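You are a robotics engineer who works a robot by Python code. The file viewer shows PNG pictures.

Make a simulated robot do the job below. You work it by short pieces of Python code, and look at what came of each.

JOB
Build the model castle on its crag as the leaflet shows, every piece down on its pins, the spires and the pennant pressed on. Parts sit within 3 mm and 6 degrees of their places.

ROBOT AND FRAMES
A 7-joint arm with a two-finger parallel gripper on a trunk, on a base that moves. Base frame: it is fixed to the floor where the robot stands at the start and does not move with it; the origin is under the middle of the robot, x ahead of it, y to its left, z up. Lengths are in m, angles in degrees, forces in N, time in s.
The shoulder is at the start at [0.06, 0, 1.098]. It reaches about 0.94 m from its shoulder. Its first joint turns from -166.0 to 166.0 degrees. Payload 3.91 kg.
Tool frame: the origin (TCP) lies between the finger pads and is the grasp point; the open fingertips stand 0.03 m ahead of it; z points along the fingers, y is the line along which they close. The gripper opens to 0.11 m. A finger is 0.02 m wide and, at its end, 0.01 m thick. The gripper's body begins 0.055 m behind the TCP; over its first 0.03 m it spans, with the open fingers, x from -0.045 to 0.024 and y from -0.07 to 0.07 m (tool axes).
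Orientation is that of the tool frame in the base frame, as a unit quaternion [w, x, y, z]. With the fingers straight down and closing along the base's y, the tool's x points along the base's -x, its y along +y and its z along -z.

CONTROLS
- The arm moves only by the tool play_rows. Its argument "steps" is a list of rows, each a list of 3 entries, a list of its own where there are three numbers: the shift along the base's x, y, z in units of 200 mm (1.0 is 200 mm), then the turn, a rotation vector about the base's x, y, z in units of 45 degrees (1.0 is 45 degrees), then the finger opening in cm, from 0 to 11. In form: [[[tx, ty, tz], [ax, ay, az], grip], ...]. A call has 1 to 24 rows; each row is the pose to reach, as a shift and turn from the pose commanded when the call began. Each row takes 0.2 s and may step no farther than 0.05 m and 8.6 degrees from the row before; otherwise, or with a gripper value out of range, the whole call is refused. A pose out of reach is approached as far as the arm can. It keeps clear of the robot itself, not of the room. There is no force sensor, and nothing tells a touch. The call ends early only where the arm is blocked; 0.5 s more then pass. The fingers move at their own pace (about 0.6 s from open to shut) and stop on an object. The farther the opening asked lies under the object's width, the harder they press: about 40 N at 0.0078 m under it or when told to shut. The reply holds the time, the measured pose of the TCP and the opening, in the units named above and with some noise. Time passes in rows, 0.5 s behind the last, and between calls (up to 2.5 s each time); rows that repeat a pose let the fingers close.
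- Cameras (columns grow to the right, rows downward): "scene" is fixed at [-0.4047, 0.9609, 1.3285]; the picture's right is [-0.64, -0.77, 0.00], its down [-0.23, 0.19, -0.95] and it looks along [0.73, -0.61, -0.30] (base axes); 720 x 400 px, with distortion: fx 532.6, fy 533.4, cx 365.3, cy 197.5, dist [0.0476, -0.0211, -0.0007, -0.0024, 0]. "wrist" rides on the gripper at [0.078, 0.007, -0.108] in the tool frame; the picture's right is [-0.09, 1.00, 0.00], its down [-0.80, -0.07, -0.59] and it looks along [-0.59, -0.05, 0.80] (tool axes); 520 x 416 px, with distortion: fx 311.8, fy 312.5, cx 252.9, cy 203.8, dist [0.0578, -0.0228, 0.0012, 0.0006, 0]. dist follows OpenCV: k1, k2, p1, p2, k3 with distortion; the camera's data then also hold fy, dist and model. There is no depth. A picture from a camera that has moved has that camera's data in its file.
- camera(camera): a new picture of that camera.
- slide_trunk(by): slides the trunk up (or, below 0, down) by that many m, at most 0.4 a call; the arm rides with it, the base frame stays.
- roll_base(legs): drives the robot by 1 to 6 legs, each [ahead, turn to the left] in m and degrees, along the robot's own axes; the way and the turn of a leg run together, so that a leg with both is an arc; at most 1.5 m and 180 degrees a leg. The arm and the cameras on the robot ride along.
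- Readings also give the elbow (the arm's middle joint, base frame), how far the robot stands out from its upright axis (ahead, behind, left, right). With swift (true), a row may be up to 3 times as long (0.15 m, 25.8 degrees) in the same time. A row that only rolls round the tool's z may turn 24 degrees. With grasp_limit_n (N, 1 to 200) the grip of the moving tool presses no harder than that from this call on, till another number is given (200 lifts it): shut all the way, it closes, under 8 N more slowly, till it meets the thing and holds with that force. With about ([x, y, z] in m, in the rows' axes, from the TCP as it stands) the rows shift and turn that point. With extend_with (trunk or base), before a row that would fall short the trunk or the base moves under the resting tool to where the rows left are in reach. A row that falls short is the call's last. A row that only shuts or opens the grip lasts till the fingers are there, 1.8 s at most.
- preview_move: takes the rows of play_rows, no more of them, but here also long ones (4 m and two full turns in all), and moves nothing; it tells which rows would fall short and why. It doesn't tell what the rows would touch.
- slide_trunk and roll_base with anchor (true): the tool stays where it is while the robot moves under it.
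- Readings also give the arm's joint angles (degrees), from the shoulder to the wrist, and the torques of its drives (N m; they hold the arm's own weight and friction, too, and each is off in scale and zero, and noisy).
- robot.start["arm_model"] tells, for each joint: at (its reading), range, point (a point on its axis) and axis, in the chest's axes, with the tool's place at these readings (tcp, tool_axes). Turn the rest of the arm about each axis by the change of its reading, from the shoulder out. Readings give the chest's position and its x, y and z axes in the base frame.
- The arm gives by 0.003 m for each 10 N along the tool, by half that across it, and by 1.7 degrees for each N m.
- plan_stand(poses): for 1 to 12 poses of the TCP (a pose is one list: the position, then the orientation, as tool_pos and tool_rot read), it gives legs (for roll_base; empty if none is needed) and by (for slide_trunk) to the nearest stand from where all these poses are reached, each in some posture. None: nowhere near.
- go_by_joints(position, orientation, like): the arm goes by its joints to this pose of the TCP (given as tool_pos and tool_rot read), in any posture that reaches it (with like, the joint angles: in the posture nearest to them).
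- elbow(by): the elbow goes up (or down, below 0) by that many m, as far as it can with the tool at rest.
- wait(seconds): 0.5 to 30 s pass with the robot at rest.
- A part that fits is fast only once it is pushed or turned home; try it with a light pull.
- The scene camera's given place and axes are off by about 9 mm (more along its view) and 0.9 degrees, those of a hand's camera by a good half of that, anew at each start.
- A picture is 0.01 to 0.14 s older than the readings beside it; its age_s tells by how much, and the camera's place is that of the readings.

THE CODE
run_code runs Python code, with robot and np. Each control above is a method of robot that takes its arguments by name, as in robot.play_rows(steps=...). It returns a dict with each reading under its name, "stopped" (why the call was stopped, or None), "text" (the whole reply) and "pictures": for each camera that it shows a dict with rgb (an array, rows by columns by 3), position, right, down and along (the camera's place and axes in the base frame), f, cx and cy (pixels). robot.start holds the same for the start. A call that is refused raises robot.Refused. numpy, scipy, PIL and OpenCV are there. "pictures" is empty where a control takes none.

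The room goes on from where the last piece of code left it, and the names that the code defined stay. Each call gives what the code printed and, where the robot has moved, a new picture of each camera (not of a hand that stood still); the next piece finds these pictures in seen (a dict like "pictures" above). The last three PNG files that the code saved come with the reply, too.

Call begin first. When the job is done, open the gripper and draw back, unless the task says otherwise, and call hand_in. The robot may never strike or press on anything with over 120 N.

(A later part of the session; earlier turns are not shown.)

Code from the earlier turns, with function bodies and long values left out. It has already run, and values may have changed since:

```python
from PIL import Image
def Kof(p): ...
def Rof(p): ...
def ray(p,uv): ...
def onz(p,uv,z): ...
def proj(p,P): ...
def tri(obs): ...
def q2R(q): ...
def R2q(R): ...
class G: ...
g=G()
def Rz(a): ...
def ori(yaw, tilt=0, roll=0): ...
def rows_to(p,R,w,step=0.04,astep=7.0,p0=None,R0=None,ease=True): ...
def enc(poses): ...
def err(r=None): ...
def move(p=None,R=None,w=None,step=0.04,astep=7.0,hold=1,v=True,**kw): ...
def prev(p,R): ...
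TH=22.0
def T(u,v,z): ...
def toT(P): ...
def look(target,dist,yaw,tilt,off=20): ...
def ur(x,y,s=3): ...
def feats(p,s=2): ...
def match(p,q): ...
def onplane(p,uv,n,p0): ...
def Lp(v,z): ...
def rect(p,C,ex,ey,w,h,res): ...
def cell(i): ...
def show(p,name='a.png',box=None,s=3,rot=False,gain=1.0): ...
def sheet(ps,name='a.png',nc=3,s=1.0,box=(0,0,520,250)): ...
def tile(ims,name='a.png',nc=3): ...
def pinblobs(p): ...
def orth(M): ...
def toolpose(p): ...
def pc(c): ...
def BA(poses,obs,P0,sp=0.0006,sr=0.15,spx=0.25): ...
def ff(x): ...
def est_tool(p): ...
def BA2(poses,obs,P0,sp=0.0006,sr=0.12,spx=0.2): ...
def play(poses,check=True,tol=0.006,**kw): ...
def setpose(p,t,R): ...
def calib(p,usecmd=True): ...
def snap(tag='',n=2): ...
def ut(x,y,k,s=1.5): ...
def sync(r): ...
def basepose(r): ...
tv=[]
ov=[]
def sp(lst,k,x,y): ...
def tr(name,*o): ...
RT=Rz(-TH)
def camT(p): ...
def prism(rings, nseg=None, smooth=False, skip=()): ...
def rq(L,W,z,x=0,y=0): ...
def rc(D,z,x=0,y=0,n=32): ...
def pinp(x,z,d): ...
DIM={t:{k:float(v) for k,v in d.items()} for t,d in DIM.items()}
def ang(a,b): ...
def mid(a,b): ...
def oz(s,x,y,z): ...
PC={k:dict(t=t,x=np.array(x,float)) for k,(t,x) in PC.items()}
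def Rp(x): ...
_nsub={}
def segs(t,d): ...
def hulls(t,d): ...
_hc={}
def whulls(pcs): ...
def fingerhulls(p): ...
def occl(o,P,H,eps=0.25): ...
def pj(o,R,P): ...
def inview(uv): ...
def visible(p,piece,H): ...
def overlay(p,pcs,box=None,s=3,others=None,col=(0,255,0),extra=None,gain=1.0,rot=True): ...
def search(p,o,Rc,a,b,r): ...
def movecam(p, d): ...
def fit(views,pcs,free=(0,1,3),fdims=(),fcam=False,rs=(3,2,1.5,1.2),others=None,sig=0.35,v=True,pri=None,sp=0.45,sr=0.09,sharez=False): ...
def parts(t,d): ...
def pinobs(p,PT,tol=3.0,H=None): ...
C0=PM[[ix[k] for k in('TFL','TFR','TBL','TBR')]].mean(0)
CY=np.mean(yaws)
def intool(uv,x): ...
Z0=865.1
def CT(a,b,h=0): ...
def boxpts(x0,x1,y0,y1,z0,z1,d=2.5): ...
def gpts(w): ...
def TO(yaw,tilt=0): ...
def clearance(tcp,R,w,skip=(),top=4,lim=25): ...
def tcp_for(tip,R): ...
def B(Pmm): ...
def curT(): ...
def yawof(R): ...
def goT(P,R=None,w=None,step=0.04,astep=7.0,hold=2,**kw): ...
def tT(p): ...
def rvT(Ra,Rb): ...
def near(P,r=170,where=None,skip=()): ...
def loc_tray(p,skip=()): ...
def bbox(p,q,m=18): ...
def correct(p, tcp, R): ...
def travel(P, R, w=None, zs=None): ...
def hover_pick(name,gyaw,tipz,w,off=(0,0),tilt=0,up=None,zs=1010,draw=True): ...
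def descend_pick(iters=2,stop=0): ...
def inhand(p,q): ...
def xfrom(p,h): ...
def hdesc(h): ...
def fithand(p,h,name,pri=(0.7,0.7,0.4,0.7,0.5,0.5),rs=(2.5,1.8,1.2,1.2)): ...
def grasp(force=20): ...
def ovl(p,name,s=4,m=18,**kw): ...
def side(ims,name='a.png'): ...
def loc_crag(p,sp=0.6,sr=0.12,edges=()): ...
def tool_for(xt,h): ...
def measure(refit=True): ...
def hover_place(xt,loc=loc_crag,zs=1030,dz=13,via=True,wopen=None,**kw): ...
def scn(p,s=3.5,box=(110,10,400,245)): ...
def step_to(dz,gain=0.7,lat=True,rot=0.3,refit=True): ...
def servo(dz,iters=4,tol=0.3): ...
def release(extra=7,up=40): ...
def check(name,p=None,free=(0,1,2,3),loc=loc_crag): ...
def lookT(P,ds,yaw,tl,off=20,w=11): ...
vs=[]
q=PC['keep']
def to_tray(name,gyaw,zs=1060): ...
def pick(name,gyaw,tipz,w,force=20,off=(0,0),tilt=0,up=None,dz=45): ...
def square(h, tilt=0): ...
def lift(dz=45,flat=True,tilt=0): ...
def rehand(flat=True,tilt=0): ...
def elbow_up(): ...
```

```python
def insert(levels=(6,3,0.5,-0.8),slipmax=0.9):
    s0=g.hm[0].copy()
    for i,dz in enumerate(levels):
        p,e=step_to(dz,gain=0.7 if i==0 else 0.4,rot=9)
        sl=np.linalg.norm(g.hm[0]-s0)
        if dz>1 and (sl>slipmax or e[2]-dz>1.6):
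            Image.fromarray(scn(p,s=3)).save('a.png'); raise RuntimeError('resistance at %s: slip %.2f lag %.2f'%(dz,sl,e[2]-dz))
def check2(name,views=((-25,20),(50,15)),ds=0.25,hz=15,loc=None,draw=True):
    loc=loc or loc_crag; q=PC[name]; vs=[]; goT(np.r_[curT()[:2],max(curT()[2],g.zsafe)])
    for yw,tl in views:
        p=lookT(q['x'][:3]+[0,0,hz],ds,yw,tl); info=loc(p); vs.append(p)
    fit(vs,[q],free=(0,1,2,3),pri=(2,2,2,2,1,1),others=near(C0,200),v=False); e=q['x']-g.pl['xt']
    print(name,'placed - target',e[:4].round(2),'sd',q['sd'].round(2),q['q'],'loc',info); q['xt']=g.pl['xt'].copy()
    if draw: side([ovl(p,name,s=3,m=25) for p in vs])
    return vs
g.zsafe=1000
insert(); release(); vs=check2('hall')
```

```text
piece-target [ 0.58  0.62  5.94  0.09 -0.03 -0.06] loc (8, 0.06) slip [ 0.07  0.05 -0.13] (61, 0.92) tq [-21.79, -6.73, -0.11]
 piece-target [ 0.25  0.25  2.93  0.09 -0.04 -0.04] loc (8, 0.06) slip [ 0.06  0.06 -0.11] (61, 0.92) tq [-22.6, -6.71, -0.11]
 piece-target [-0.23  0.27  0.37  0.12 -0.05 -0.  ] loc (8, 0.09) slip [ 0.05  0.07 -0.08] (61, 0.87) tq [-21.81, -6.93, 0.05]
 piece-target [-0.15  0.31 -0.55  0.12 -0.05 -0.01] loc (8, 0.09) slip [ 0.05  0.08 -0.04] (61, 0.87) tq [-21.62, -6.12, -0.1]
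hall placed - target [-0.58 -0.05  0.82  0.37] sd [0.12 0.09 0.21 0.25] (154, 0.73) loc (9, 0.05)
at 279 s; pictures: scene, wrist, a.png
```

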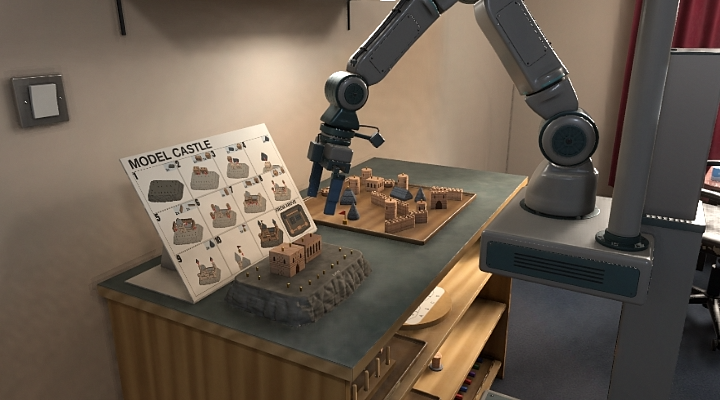

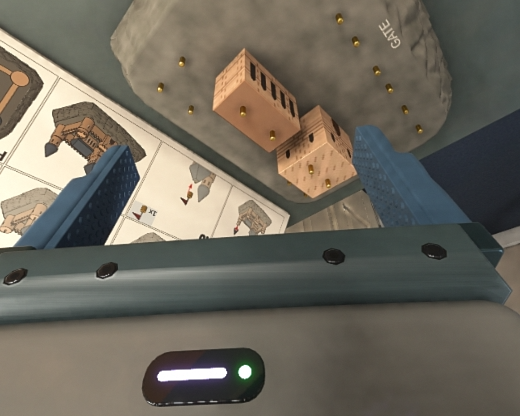

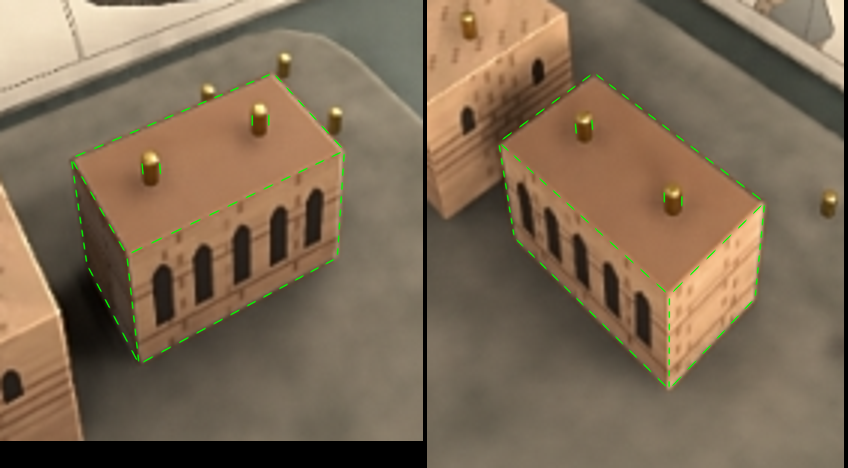

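```python
p=lookT(CT(0,0,20),0.25,80,-15); print(loc_crag(p)); vs.append(p)
p=lookT(CT(0,0,20),0.25,0,-15); print(loc_crag(p)); vs.append(p)
fit(vs,[PC['hall'],PC['keep']],free=(0,1,2,3),others=near(C0,200)); print(PC['hall']['x']-PC['hall']['xt'],PC['keep']['x']-np.r_[CT(10.08,33.85),-90+CY,0,0])
goT(np.r_[curT()[:2],1050]); elbow_up()
travel(np.array([600,-300,1050.]),TO(0))
rv=[lookT(PC['roof']['x'][:3]+[0,0,12],0.21,yw,tl) for yw,tl in[(-20,30),(-60,25),(70,20)]]
for p in rv: loc_tray(p)
side([ovl(p,'roof',s=4.5,m=10,gain=1.5) for p in rv])
```

```text
(10, 0.11)
(10, 0.17)
hall [576.5  203.74 865.77 -89.38   0.     0.  ] sd [0.07 0.07 0.18 0.18] n,inl (276, 0.71)
keep [574.93 274.44 865.07 -90.06   0.     0.  ] sd [0.08 0.07 0.14 0.18] n,inl (264, 0.79)
[-0.6113 -0.0055  0.6676  0.5228  0.      0.    ] [-0.0792 -0.0495 -0.0262 -0.1586  0.      0.    ]
elbow [-30.8, 44.5, 12.1, 68.3, 1.1, 79.6, 39.7] [-1.5  2.7  0.1]
at 299 s; pictures: scene, wrist, a.png
```

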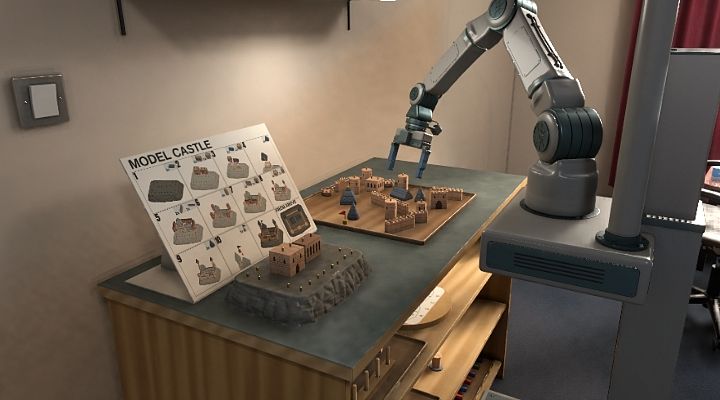

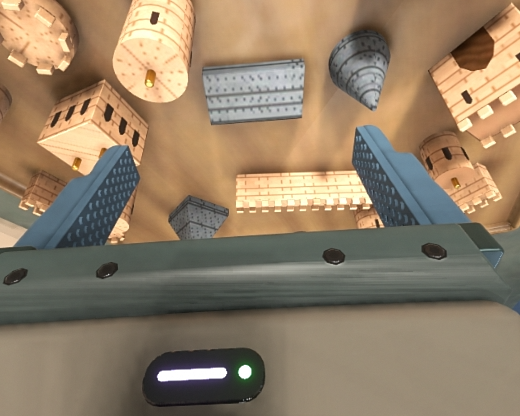

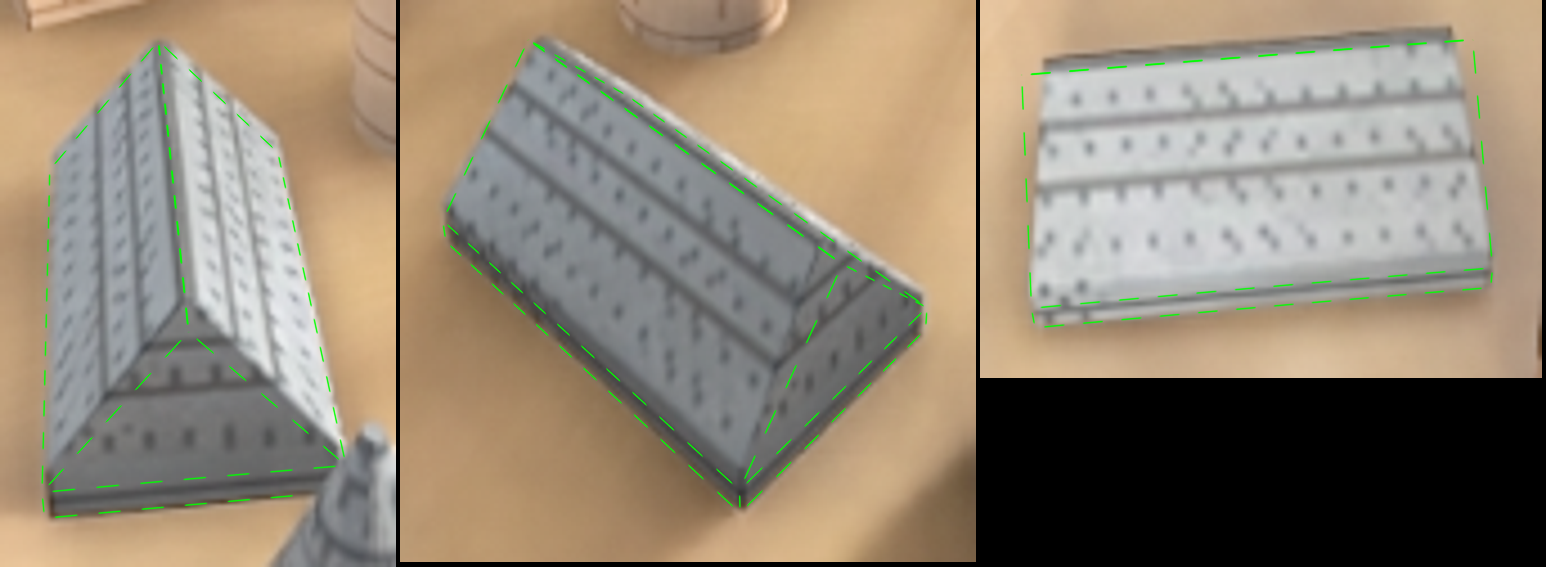

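```python
_parts2=parts
def parts(t,d):
    if t=='roof': return [prism([rq(d['L'],d['W'],0),rq(d['L'],d['W'],d['h']),rq(d['Lt'],d['d'],d['H'])])]
    return _parts2(t,d)
DIM['roof'].update(Lt=56.,h=6.5,d=2.,H=29.); _nsub.pop('roof'); _hc.clear()
fit(rv+tv+ov,[PC['roof']],fdims=[('roof',k) for k in DIM['roof']],others=near(PC['roof']['x'],200),rs=(2,1.5,1.2,1.2)); print({k:round(v,2) for k,v in DIM['roof'].items()})
i0=[ovl(p,'roof',s=3.5,m=10,gain=1.5) for p in rv]; side(i0,'b.png')
goT(np.r_[curT()[:2],1030]); travel(np.array([600,-330,1030.]),TO(0)); elbow_up()
hover_pick('roof',PC['roof']['x'][3],1.3,50,up=40)
```

```text
roof [ 619.93 -356.01  824.2   -20.15    0.      0.  ] sd [0.05 0.04 0.09] n,inl (820, 0.78)
{'L': np.float64(62.22), 'W': np.float64(37.3), 'h': np.float64(6.18), 'd': np.float64(2.7), 'H': np.float64(29.39), 'Lt': np.float64(56.1)}
clear [(19.4, 'fing', 'TD')]
tool seen-cmd [0.96 0.5  0.03] [-0.04  0.21  0.15] piece shift [ 0.   -0.06  0.   -0.04  0.    0.  ] (85, 0.88) J [22.8, 41.5, -0.8, 101.3, 0.6, 37.3, -4.1]
at 305 s; pictures: scene, wrist, b.png, a.png
```

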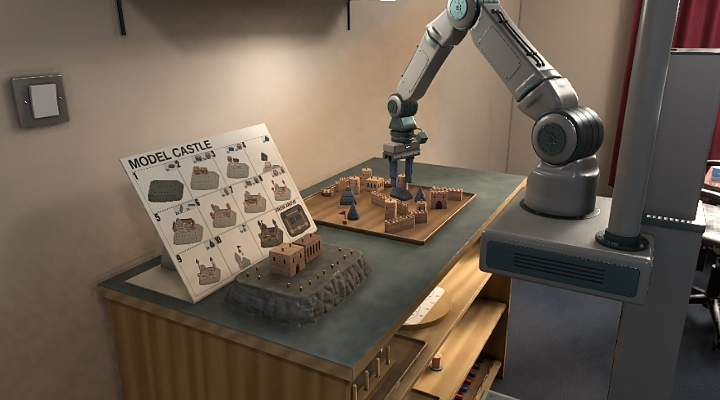

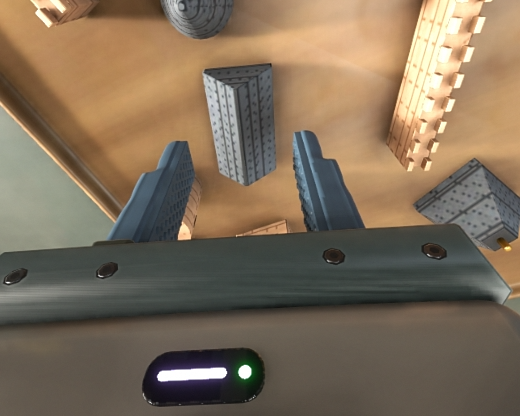

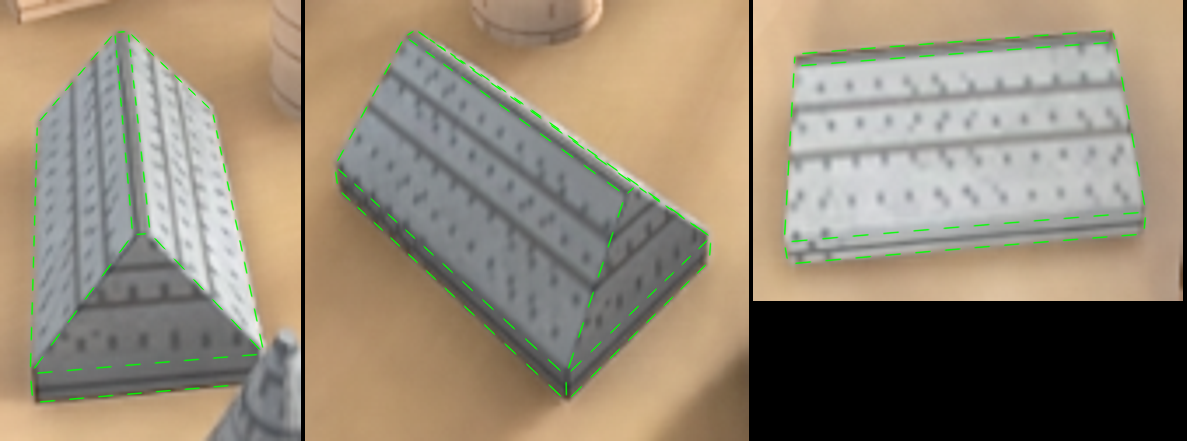

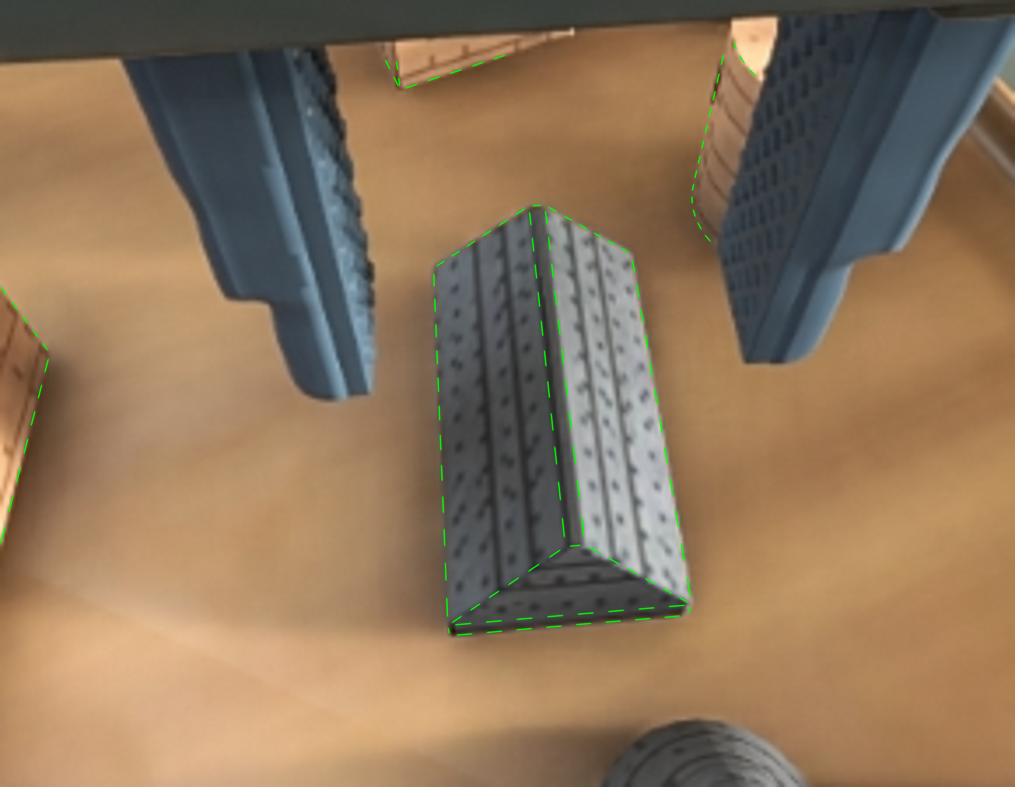

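```python
descend_pick(iters=3); i0=ovl(g.pick['p'],'roof',s=3.3,gain=1.3); p1=grasp(15); p2=lift(45); side([i0,ovl(p2,'roof',s=3.3,gain=1.3)])
```

```text
at grasp: off [-0.55 -0.5  -0.18] [-0.08  0.12  0.11] (81, 0.81)
 at grasp: off [ 0.45 -0.13  0.04] [ 0.2  -0.23 -0.33] (79, 0.8)
 at grasp: off [-0.17 -0.5  -0.11] [-0.08  0.13  0.13] (78, 0.78)
 at grasp: off [ 0.27  0.87 -0.25] [-0.07  0.07  0.13] (76, 0.82)
before pos [-0.07 -0.86 31.05] lean(x,y) [ 0.04 -0.08] yaw -179.87
width 0.0368
closed pos [ 0.05 -0.38 31.14] lean(x,y) [0.48 0.4 ] yaw 179.94 (75, 0.87)
held: free pos [-0.12 -0.45 31.32] lean(x,y) [1.06 0.53] yaw 179.90 | used pos [ 0.1  -0.33 31.06] lean(x,y) [0.06 0.16] yaw 179.99 (72, 0.82) w 0.0368
at 316 s; pictures: scene, wrist, a.png
```

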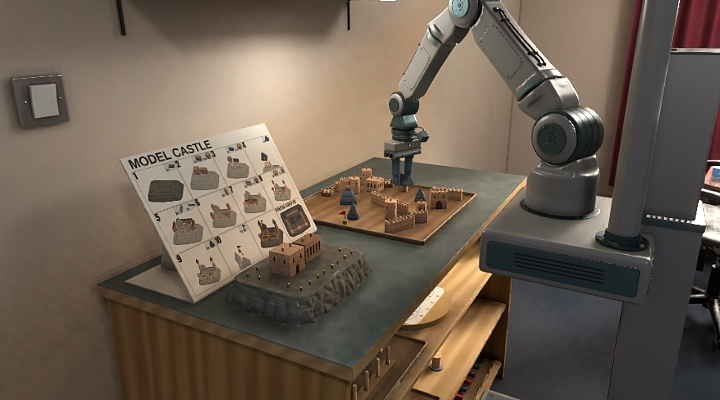

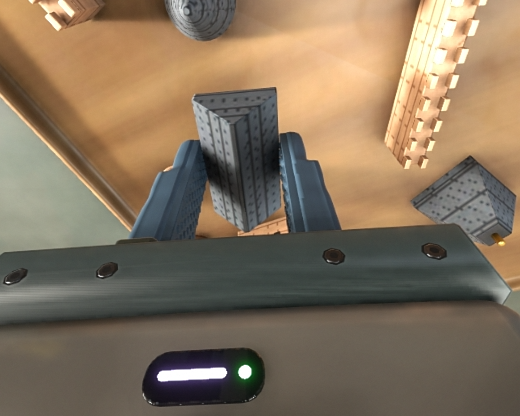

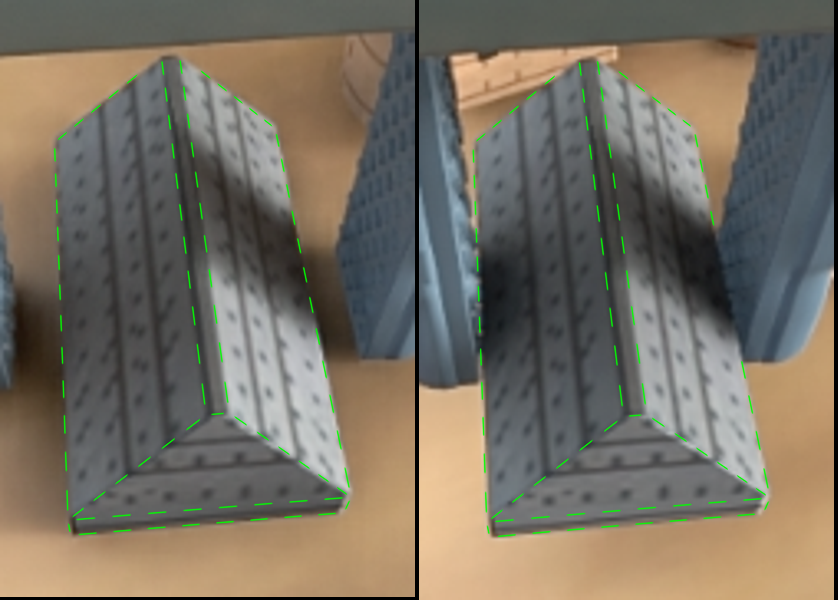

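```python
hx=PC['hall']['x']; xt=np.r_[hx[0]+0.1,hx[1],Z0+40.0,hx[3]+180-0.1,0,0]
hover_place(xt,dz=10); i0=scn(g.pl['p'],s=2.6)
insert(); release(); vs=check2('roof',draw=False); side([i0]+[ovl(p,'roof',s=2.6,m=30) for p in vs])
```

```text
yaw 90.5 clear [(5.3, 'fing', 'hall')]
 piece-target [-0.2  -0.24 15.62 -0.08  0.07 -0.  ] loc (7, 0.08) slip [0.06 0.03 0.1 ] (75, 0.81) tq [-21.81, -6.63, 0.02]
 piece-target [ 0.2   0.4  10.08 -0.07  0.1  -0.02] loc (7, 0.07) slip [0.03 0.04 0.09] (73, 0.88) tq [-21.88, -6.88, 0.08]
 piece-target [ 0.18  0.38 10.11 -0.07  0.11 -0.02] loc (7, 0.06) slip [0.03 0.03 0.1 ] (73, 0.85) tq [-21.75, -6.94, 0.04]
 piece-target [-0.16 -0.83  9.87 -0.11  0.07 -0.03] loc (7, 0.07) slip [-0.03  0.02  0.12] (72, 0.86) tq [-21.77, -6.79, 0.01]
 piece-target [ 0.82  0.01 10.23 -0.08  0.08 -0.03] loc (7, 0.07) slip [-0.01  0.05  0.08] (73, 0.89) tq [-21.46, -7.4, -0.04]
J [-19.7, 43.6, 28.1, 92.4, -24.8, 50.3, -33.3]
 piece-target [-0.43  0.37  6.37 -0.1   0.11 -0.04] loc (7, 0.08) slip [-0.03  0.03  0.09] (74, 0.84) tq [-21.17, -6.79, -0.02]
 piece-target [-0.65  0.25  2.37 -0.11  0.06 -0.09] loc (7, 0.11) slip [-0.08  0.04  0.07] (73, 0.86) tq [-21.8, -6.75, 0.06]
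 piece-target [-0.35  0.52  0.92 -0.09  0.1  -0.06] loc (7, 0.1) slip [-0.12  0.05  0.08] (73, 0.79) tq [-21.79, -6.32, 0.11]
 piece-target [ 0.05 -0.14 -0.14 -0.07  0.1   0.03] loc (7, 0.09) slip [-0.13  0.04  0.08] (74, 0.81) tq [-21.32, -6.59, 0.01]
roof placed - target [-0.48 -0.68  0.19  0.09] sd [0.15 0.11 0.25 0.22] (178, 0.58) loc (8, 0.07)
at 343 s; pictures: scene, wrist, a.png
```

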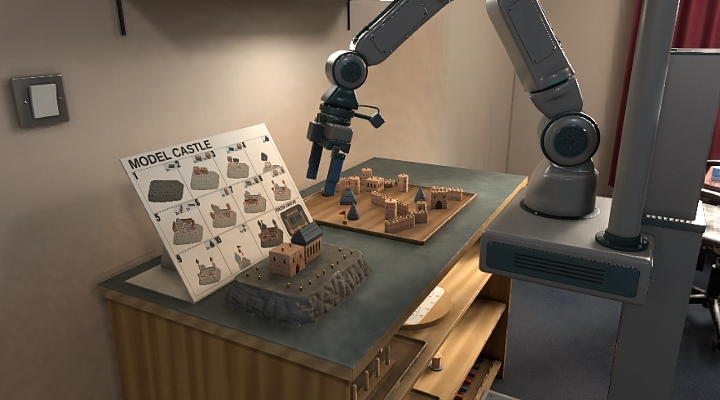

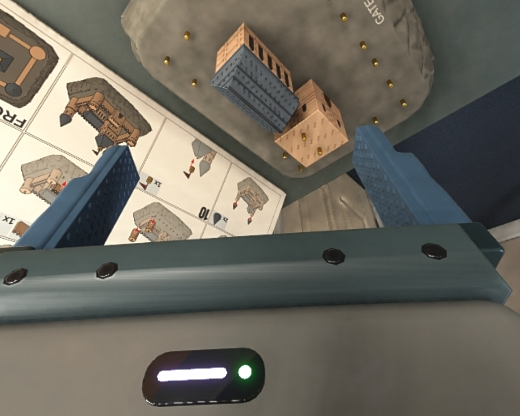

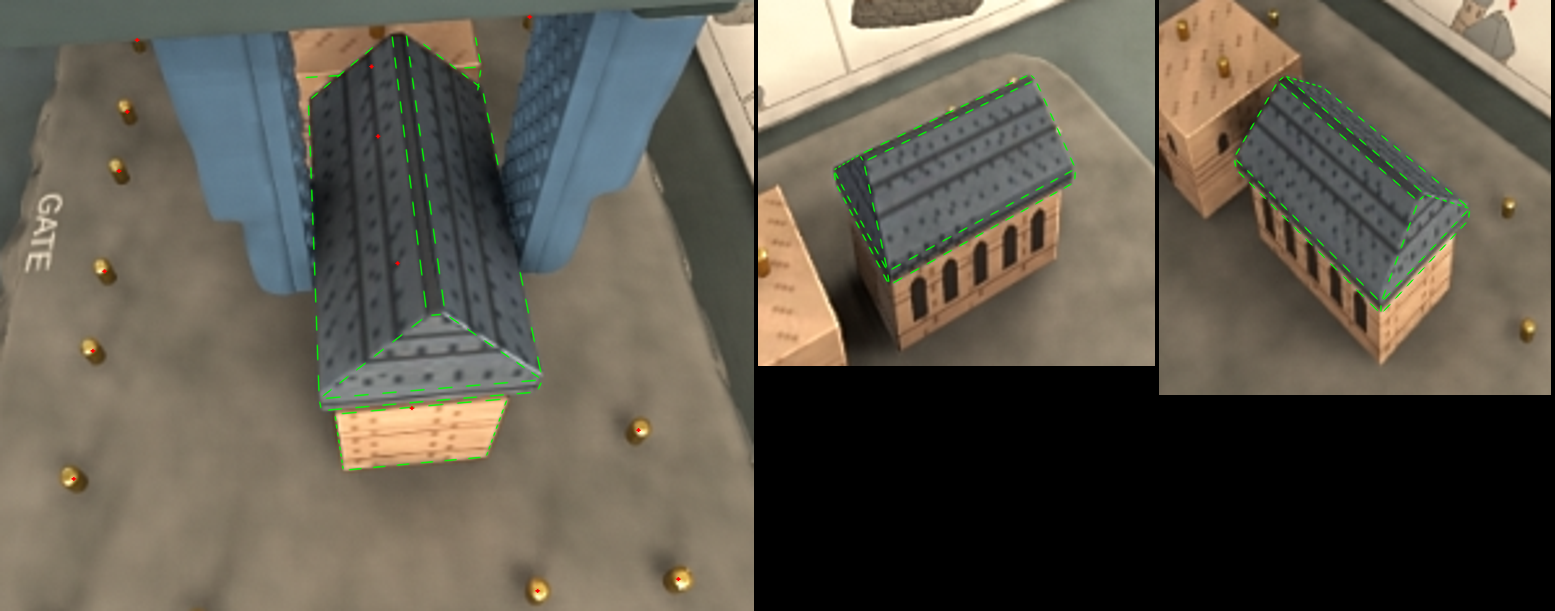

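```python
goT(np.r_[curT()[:2],1050]); travel(np.array([560,-100,1050.]),TO(20)); elbow_up()
pick('upper',PC['upper']['x'][3]-180,20,54)
```

```text
clear [(6.8, 'fing', 'cr2'), (17.8, 'fing', 'TB')]
tool seen-cmd [ 1.3   0.18 -0.41] [-0.02  0.04  0.12] piece shift [ 0.   -0.    0.   -0.14  0.    0.  ] (58, 0.84) J [24.0, 53.5, 3.6, 74.0, -3.6, 52.7, -19.0]
 at grasp: off [-0.18  0.47  0.58] [-0.01  0.12  0.01] (58, 0.95)
 at grasp: off [-0.22  0.39  0.49] [-0.18 -0.03  0.03] (57, 0.93)
 at grasp: off [-0.19  0.31  0.34] [-0.14 -0.03  0.04] (58, 0.78)
before pos [-0.17 -0.18 50.34] lean(x,y) [-0.03 -0.14] yaw 0.04
width 0.0419
closed pos [ 0.45 -0.5  50.5 ] lean(x,y) [ 0.06 -0.1 ] yaw -0.11 (54, 0.81)
held: free pos [ 0.56 -0.5  50.31] lean(x,y) [0.06 0.19] yaw 0.19 | used pos [ 0.53 -0.5  50.38] lean(x,y) [ 0.03 -0.  ] yaw 0.00 (54, 0.7) w 0.0419
at 358 s; pictures: scene, wrist, a.png
```

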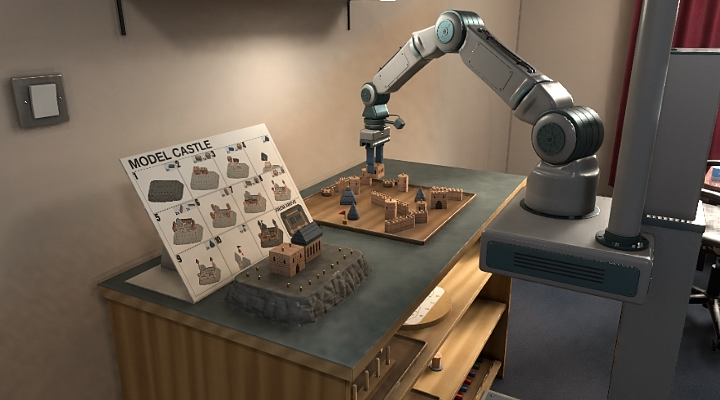

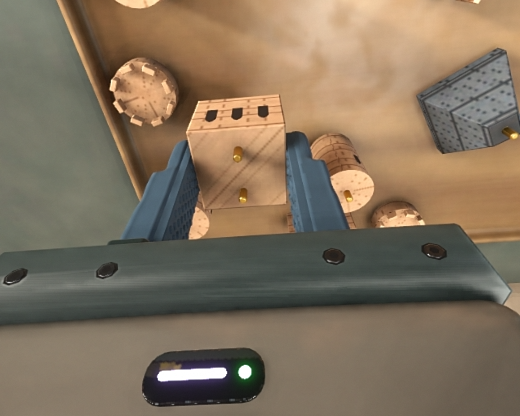

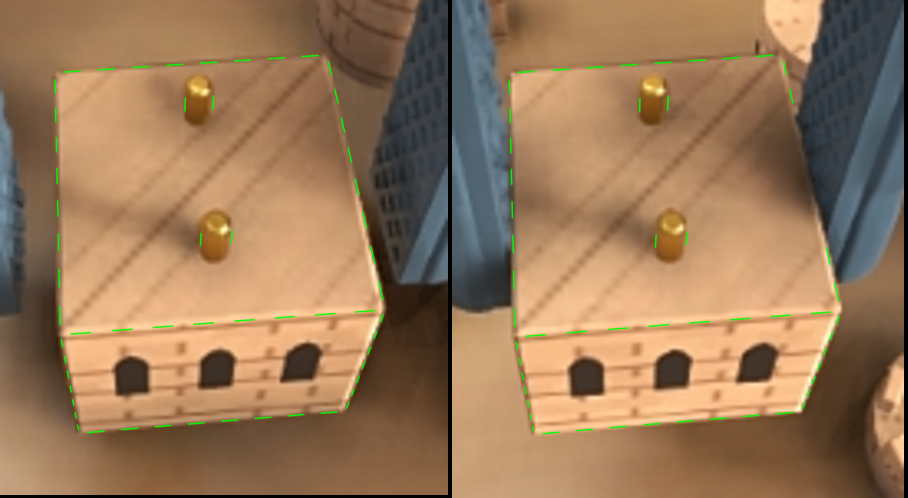

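```python
kx=PC['keep']['x']; xt=np.r_[kx[0],kx[1],Z0+45.3,kx[3],0,0]
hover_place(xt,dz=10,zs=1050); i0=scn(g.pl['p'],s=2.6)
insert(); release(); g.zsafe=1030; vs=check2('upper',draw=False,hz=-15,ds=0.28); side([i0]+[ovl(p,'upper',s=2.6,m=35) for p in vs])
```

```text
yaw 89.9 clear [(20.4, 'fing', 'keep')]
 piece-target [-0.42 -0.56 17.41  0.07 -0.18 -0.17] loc (3, 0.04) slip [ 0.08  0.28 -0.11] (57, 0.93) tq [-23.77, -7.17, 0.02]
 piece-target [-0.6  -0.09  8.    0.07 -0.15 -0.12] loc (3, 0.05) slip [ 0.04  0.28 -0.09] (58, 0.93) tq [-23.76, -7.3, 0.02]
 piece-target [-0.14  0.38 10.78  0.1  -0.12 -0.12] loc (3, 0.04) slip [ 0.06  0.26 -0.09] (58, 0.93) tq [-23.25, -7.29, 0.02]
 piece-target [ 0.07  0.89  9.71  0.07 -0.15 -0.13] loc (3, 0.04) slip [ 0.06  0.27 -0.1 ] (58, 0.93) tq [-23.53, -7.55, -0.02]
 piece-target [-0.03 -0.33 10.07  0.05 -0.13 -0.12] loc (3, 0.05) slip [ 0.05  0.26 -0.1 ] (58, 0.93) tq [-24.1, -7.31, -0.04]
J [-26.7, 47.7, 29.4, 80.0, -25.4, 58.8, -28.9]
 piece-target [ 0.46  0.12  5.86  0.07 -0.12 -0.17] loc (3, 0.05) slip [ 0.05  0.28 -0.09] (58, 0.93) tq [-23.6, -7.66, -0.06]
 piece-target [ 0.31 -0.09  3.47  0.04 -0.18 -0.11] loc (3, 0.08) slip [ 0.03  0.29 -0.09] (58, 0.91) tq [-23.92, -7.27, 0.04]
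 piece-target [-0.23  0.04  0.68  0.09 -0.14 -0.15] loc (3, 0.04) slip [ 0.02  0.29 -0.09] (56, 0.93) tq [-23.73, -7.39, 0.13]
 piece-target [-0.26  0.33 -0.62  0.08 -0.07 -0.01] loc (3, 0.04) slip [ 0.04  0.29 -0.09] (50, 0.9) tq [-22.41, -6.29, -0.15]
upper placed - target [-0.99 -0.22  0.71  0.36] sd [0.13 0.1  0.18 0.31] (140, 0.76) loc (6, 0.08)
at 385 s; pictures: scene, wrist, a.png
```

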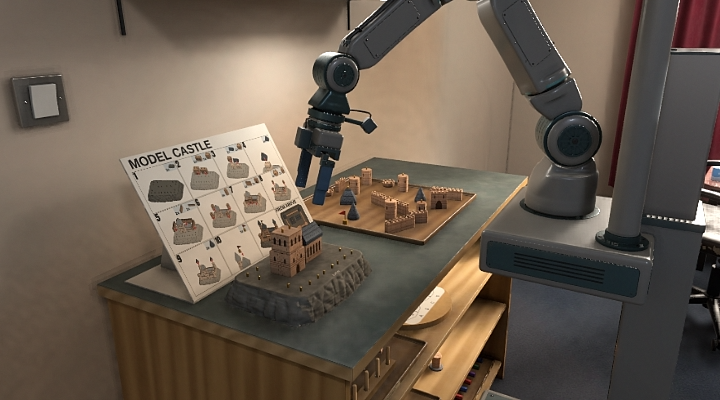

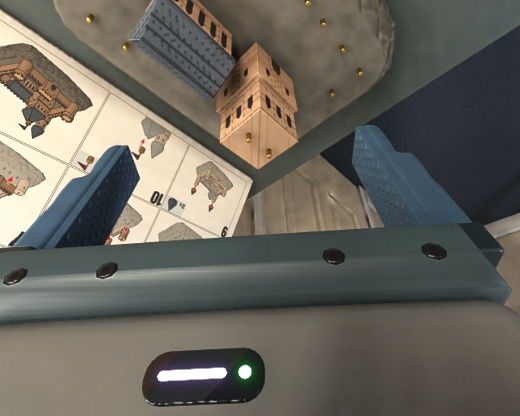

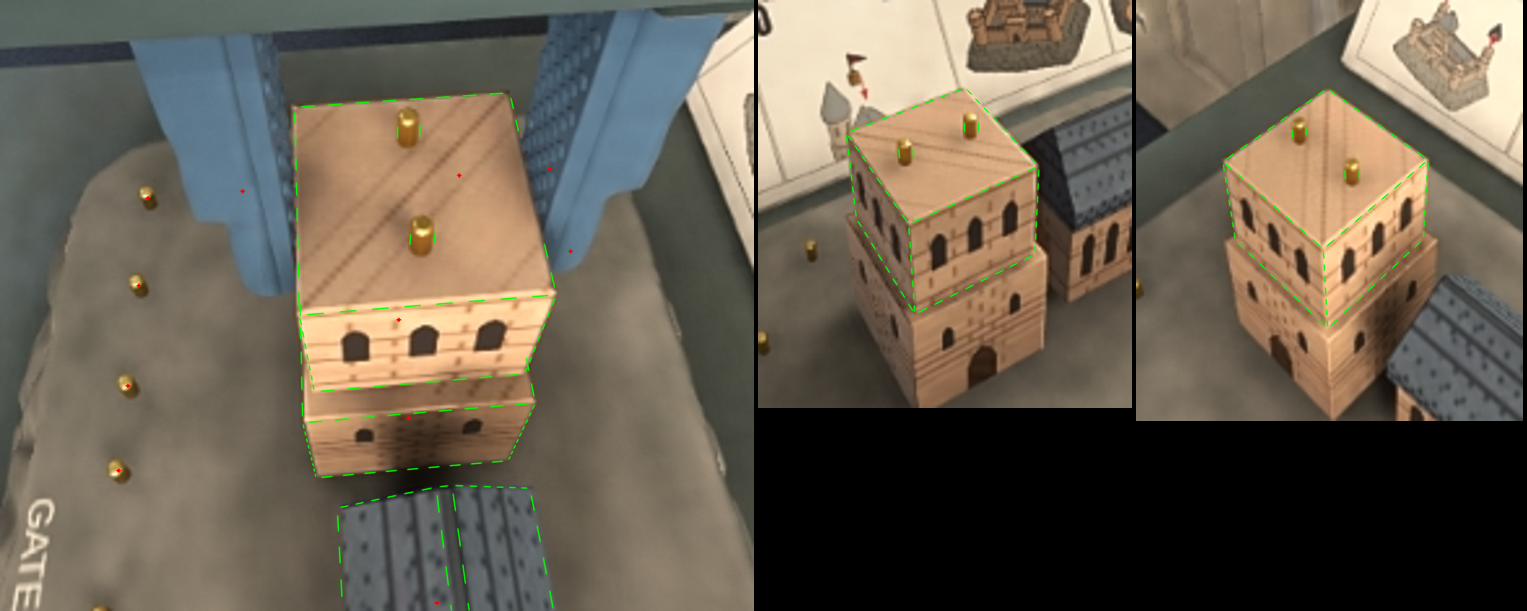

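```python
def loc_all(p,skip=()):
    # crag pins and the edges of the parts already placed, together
    qs=[q for k,q in PC.items() if q['where']=='castle' and k not in skip]
    return loc_crag(p)
vs2=list(vs)
for yw in (70,-10):
    p=lookT(CT(0,30,30),0.27,yw,-14); print(loc_crag(p)); vs2.append(p)
fit(vs2,[PC['upper'],PC['keep']],free=(0,1,2,3),others=near(C0,200)); print(PC['upper']['x']-PC['upper']['xt'])
goT(np.r_[curT()[:2],1060]); travel(np.array([560,-100,1060.]),TO(20)); elbow_up()
pick('pyr',PC['pyr']['x'][3]+90,1.2,60,force=25,up=52,dz=55)
```

```text
(10, 0.1)
(14, 0.15)
upper [574.01 274.26 910.96 -89.86   0.     0.  ] sd [0.08 0.07 0.16 0.22] n,inl (261, 0.67)
keep [574.65 273.85 865.28 -89.96   0.     0.  ] sd [0.1  0.08 0.24 0.22] n,inl (194, 0.79)
[-0.9168 -0.1757  0.5566  0.1985  0.      0.    ]
clear []
tool seen-cmd [-1.61  0.67  0.24] [-0.21  0.04 -0.  ] piece shift [ 0.04 -0.05  0.   -0.2   0.    0.  ] (84, 0.87) J [14.1, 49.7, 8.5, 81.9, -8.8, 48.9, -32.7]
 at grasp: off [ 1.54 -1.   -0.37] [-0.14 -0.02  0.22] (84, 0.89)
 at grasp: off [-0.3   0.1   0.83] [ 0.22 -0.05 -0.08] (84, 0.87)
 at grasp: off [-0.12  0.25 -0.42] [ 0.19 -0.04 -0.08] (84, 0.9)
before pos [ 0.09 -0.35 30.78] lean(x,y) [-0.12  0.14] yaw -90.08
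width 0.0463
closed pos [ 0.26 -0.41 30.65] lean(x,y) [-0.4   0.27] yaw -90.01 (78, 0.86)
held: free pos [ 0.27 -0.47 30.71] lean(x,y) [-0.55  0.36] yaw -90.03 | used pos [ 0.12 -0.37 30.73] lean(x,y) [-0.07  0.14] yaw -90.01 (77, 0.86) w 0.0463
at 405 s; pictures: scene, wrist, a.png
```

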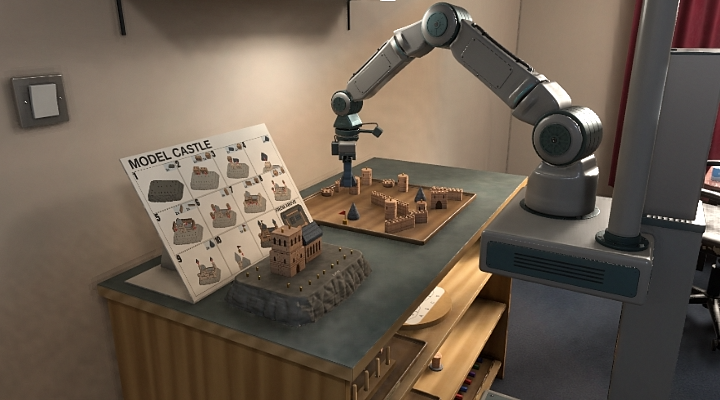

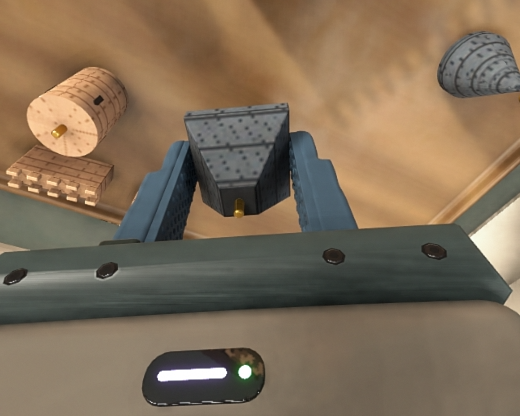

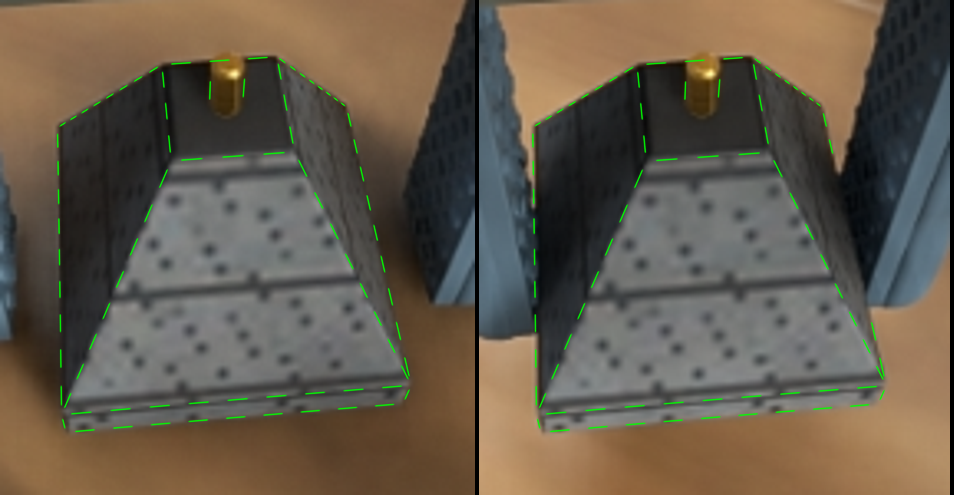

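```python
travel(np.array([560,-120,1120.]),TO(40),zs=1120); elbow_up()
goT([400,300,1150],TO(110,20),step=0.035,astep=6)
goT([250,560,1170],TO(118,85),step=0.03,astep=5,hold=3)
print(g.last['joint angles'],g.last['width'])
def sscene(n=4):
    ps=[robot.camera(camera='scene')['pictures']['scene'] for i in range(n)]; p=dict(ps[0]); p['rgb']=np.mean([q['rgb'] for q in ps],0).astype(np.uint8); return p
s=sscene(6); uv=proj(s,g.p+g.R.apply([0,0,.03]))[0]; print(uv)
show(s,'a.png',box=(int(uv[0]-80),int(uv[1]-70),int(uv[0]+80),int(uv[1]+70)),s=6,gain=1.8)
```

```text
[-26.0, 72.9, 85.1, 89.5, 13.5, 3.9, -86.7] 0.0463
[357.3733 196.7395]
at 416 s; pictures: scene, wrist, a.png
```

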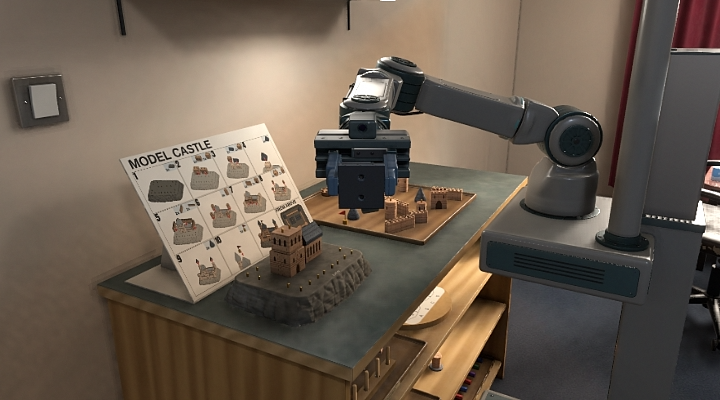

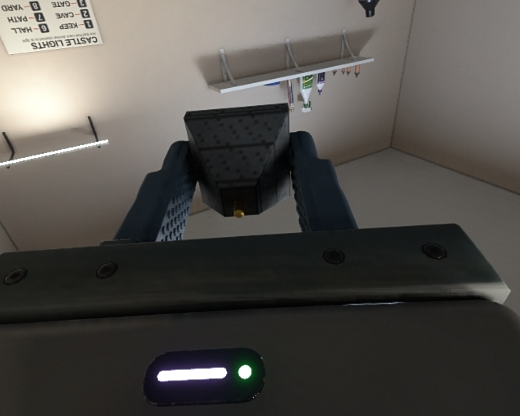

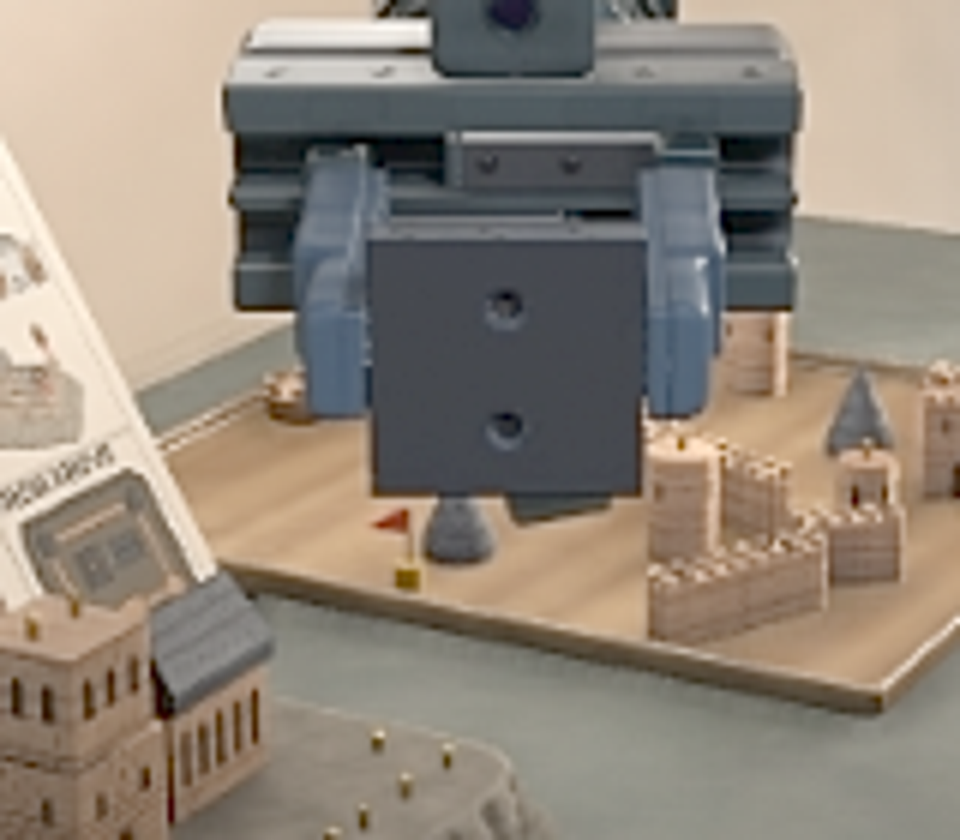

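```python
goT([280,540,1120],TO(118,0),step=0.03,astep=5,hold=3); elbow_up()
def outline(s):
    uv=proj(s,g.p+g.R.apply([0,0,-.07]))[0]; box=(int(uv[0]-110),int(uv[1]-110),int(uv[0]+110),int(uv[1]+100)); im=np.array(show(s,None,box=box,s=3.5,gain=1.5))
    tip=g.p+g.R.apply([0,0,.03]); return im,box
s1=sscene(); R1,p1=g.R,g.p.copy(); i1,b1=outline(s1)
goT([280,540,1120],TO(28,0),step=0.03,astep=6,hold=3)
s2=sscene(); R2,p2=g.R,g.p.copy(); i2,b2=outline(s2)
side([i1,i2]); print(b1,b2,g.last['joint angles'])
for s_,R_,p_,b_ in((s1,R1,p1,b1),(s2,R2,p2,b2)):
    print(((proj(s_,p_+R_.apply(np.array([[0,0,30],[0,0,-55],[24,0,-55],[-24,0,-55],[-45,0,-55],[0,60,-55],[0,-60,-55],[75,12,-111]])*1e-3))-b_[:2])*3.5).round())
```

```text
(232, 51, 452, 261) (232, 51, 452, 261) [-78.1, 64.4, 5.8, 15.8, -5.4, 99.7, 51.4]
[[391. 676.]
 [388. 431.]
 [391. 413.]
 [385. 451.]
 [382. 469.]
 [574. 431.]
 [202. 431.]
 [429. 222.]]
[[391. 676.]
 [388. 431.]
 [463. 431.]
 [314. 431.]
 [248. 431.]
 [380. 483.]
 [395. 388.]
 [628. 264.]]
at 424 s; pictures: scene, wrist, a.png
```

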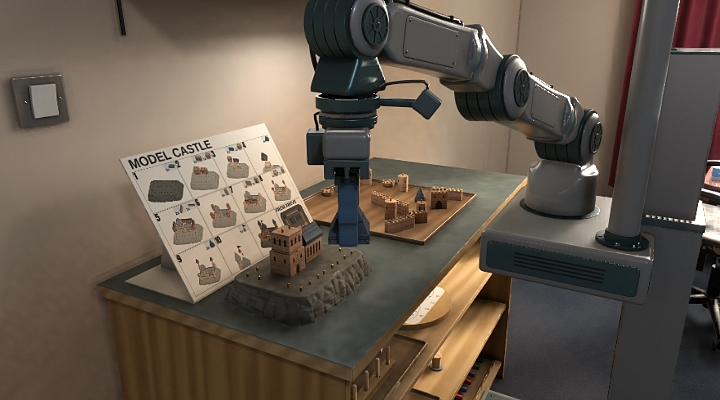

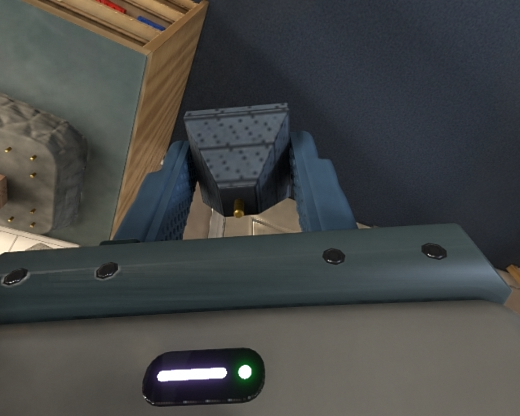

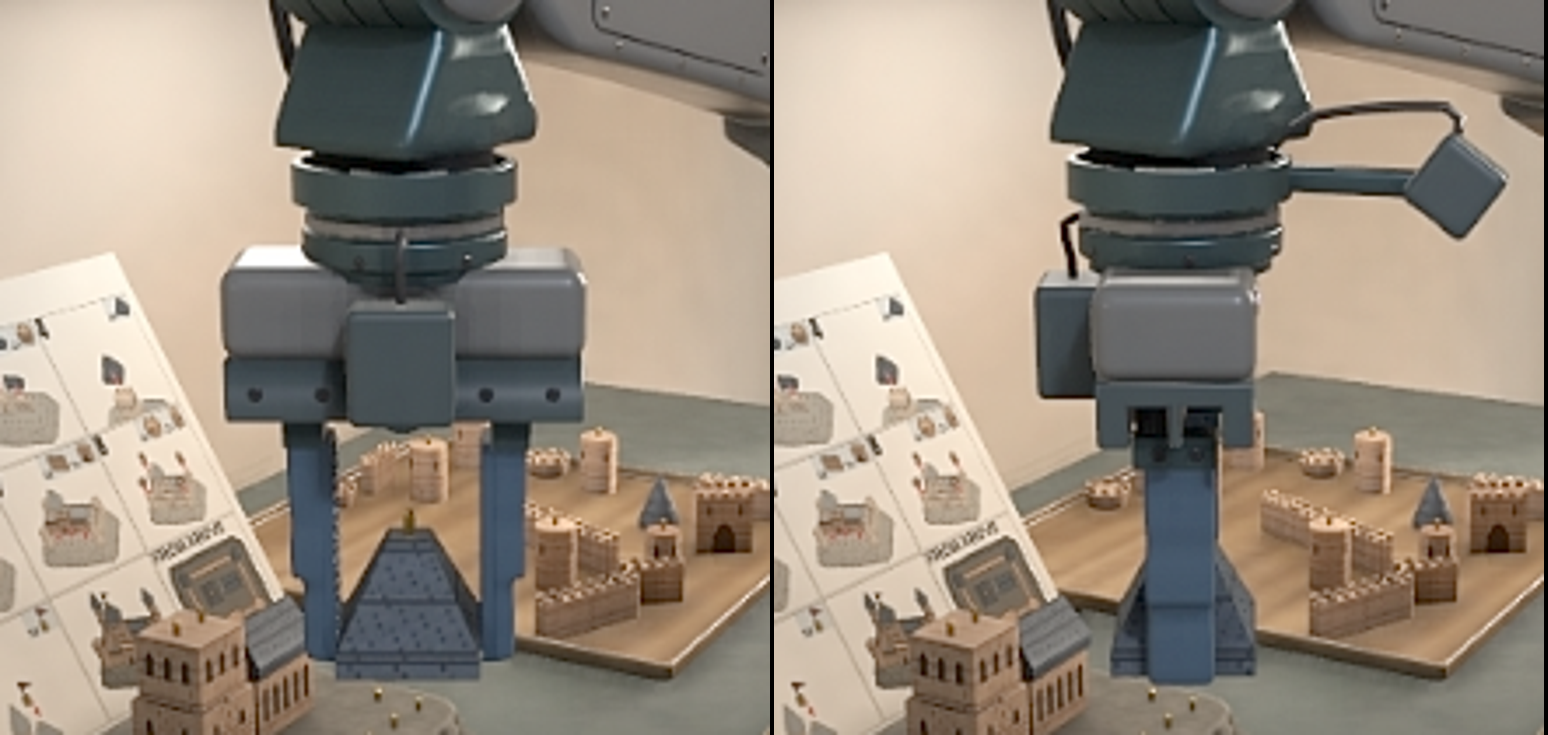

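```python
GB={'body':boxpts(-25,25,-59,59,-103,-55,2.5),'block':boxpts(-46,-24,-18,18,-100,-56,2.5),'upper':boxpts(-42,42,-42,42,-200,-100,6),'cam':boxpts(40,108,-8,32,-150,-104,4)}
_gpts=gpts
def gpts(w):
    d=_gpts(w); d['body']=np.vstack([d['body']]+[boxpts(-15,15,s*w/2,s*(w/2+16),-66,-48,2.5) for s in(-1,1)]); return d
goT([430,330,1100],TO(70),step=0.03,astep=6); elbow_up(); rehand()
def loc_on(*names):
    def f(p):
        info=loc_crag(p); t0=tT(p); qs=[PC[n] for n in names]
        fit([p],qs,free=(),fcam=True,others=near(C0,200),rs=(2,1.5,1.2),v=False,sp=0.35,sr=0.06)
        return info,(tT(p)-t0).round(2).tolist(),[q['q'] for q in qs]
    return f
PC['upper']['x'][:3]=[574.25,274.4,910.6]; PC['keep']['x'][:3]=[574.9,274.3,865.2]
xt=np.r_[574.25,274.4,910.6+37.3,PC['upper']['x'][3]+90,0,0]
hover_place(xt,loc=loc_on('upper','keep','roof'),dz=10.5,zs=1070); Image.fromarray(scn(g.pl['p'],s=3)).save('a.png')
```

```text
held: free pos [ 0.28 -0.43 30.61] lean(x,y) [-0.71  0.21] yaw -90.11 | used pos [ 0.05 -0.31 30.72] lean(x,y) [-0.05  0.04] yaw -90.00 (73, 0.79) w 0.0463
yaw 90.1 clear [(4.9, 'fing', 'upper')]
 piece-target [-0.9   1.17 15.75  0.06  0.03 -0.26] loc ((3, 0.05), [-0.05, 0.18, -0.03], [(30, 0.93), (41, 0.66), (25, 0.68)]) slip [ 0.08 -0.12 -0.12] (78, 0.85) tq [-23.52, -7.5, -0.09]
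 piece-target [ 0.45  0.13 10.71  0.04  0.05 -0.25] loc ((3, 0.03), [-0.03, 0.16, -0.04], [(29, 0.86), (39, 0.69), (25, 0.72)]) slip [ 0.08 -0.12 -0.15] (78, 0.83) tq [-23.81, -7.75, 0.01]
 piece-target [ 0.11 -0.85 10.72  0.04  0.12 -0.28] loc ((3, 0.03), [0.01, 0.15, -0.11], [(28, 0.64), (39, 0.62), (26, 0.81)]) slip [ 0.07 -0.1  -0.14] (78, 0.87) tq [-23.65, -7.97, 0.08]
 piece-target [ 0.21 -0.46 10.34  0.07  0.1  -0.29] loc ((3, 0.03), [0.05, 0.21, -0.05], [(28, 0.75), (39, 0.64), (26, 0.81)]) slip [ 0.07 -0.11 -0.14] (78, 0.85) tq [-23.38, -7.69, 0.01]
 piece-target [-0.11  0.6  11.39  0.09  0.02 -0.24] loc ((3, 0.04), [-0.05, 0.17, -0.05], [(31, 0.87), (41, 0.73), (23, 0.48)]) slip [ 0.1  -0.12 -0.15] (77, 0.82) tq [-23.21, -7.89, -0.02]
J [-36.1, 43.4, 13.5, 79.6, -11.0, 57.9, -38.5]
at 433 s; pictures: scene, wrist, a.png
```

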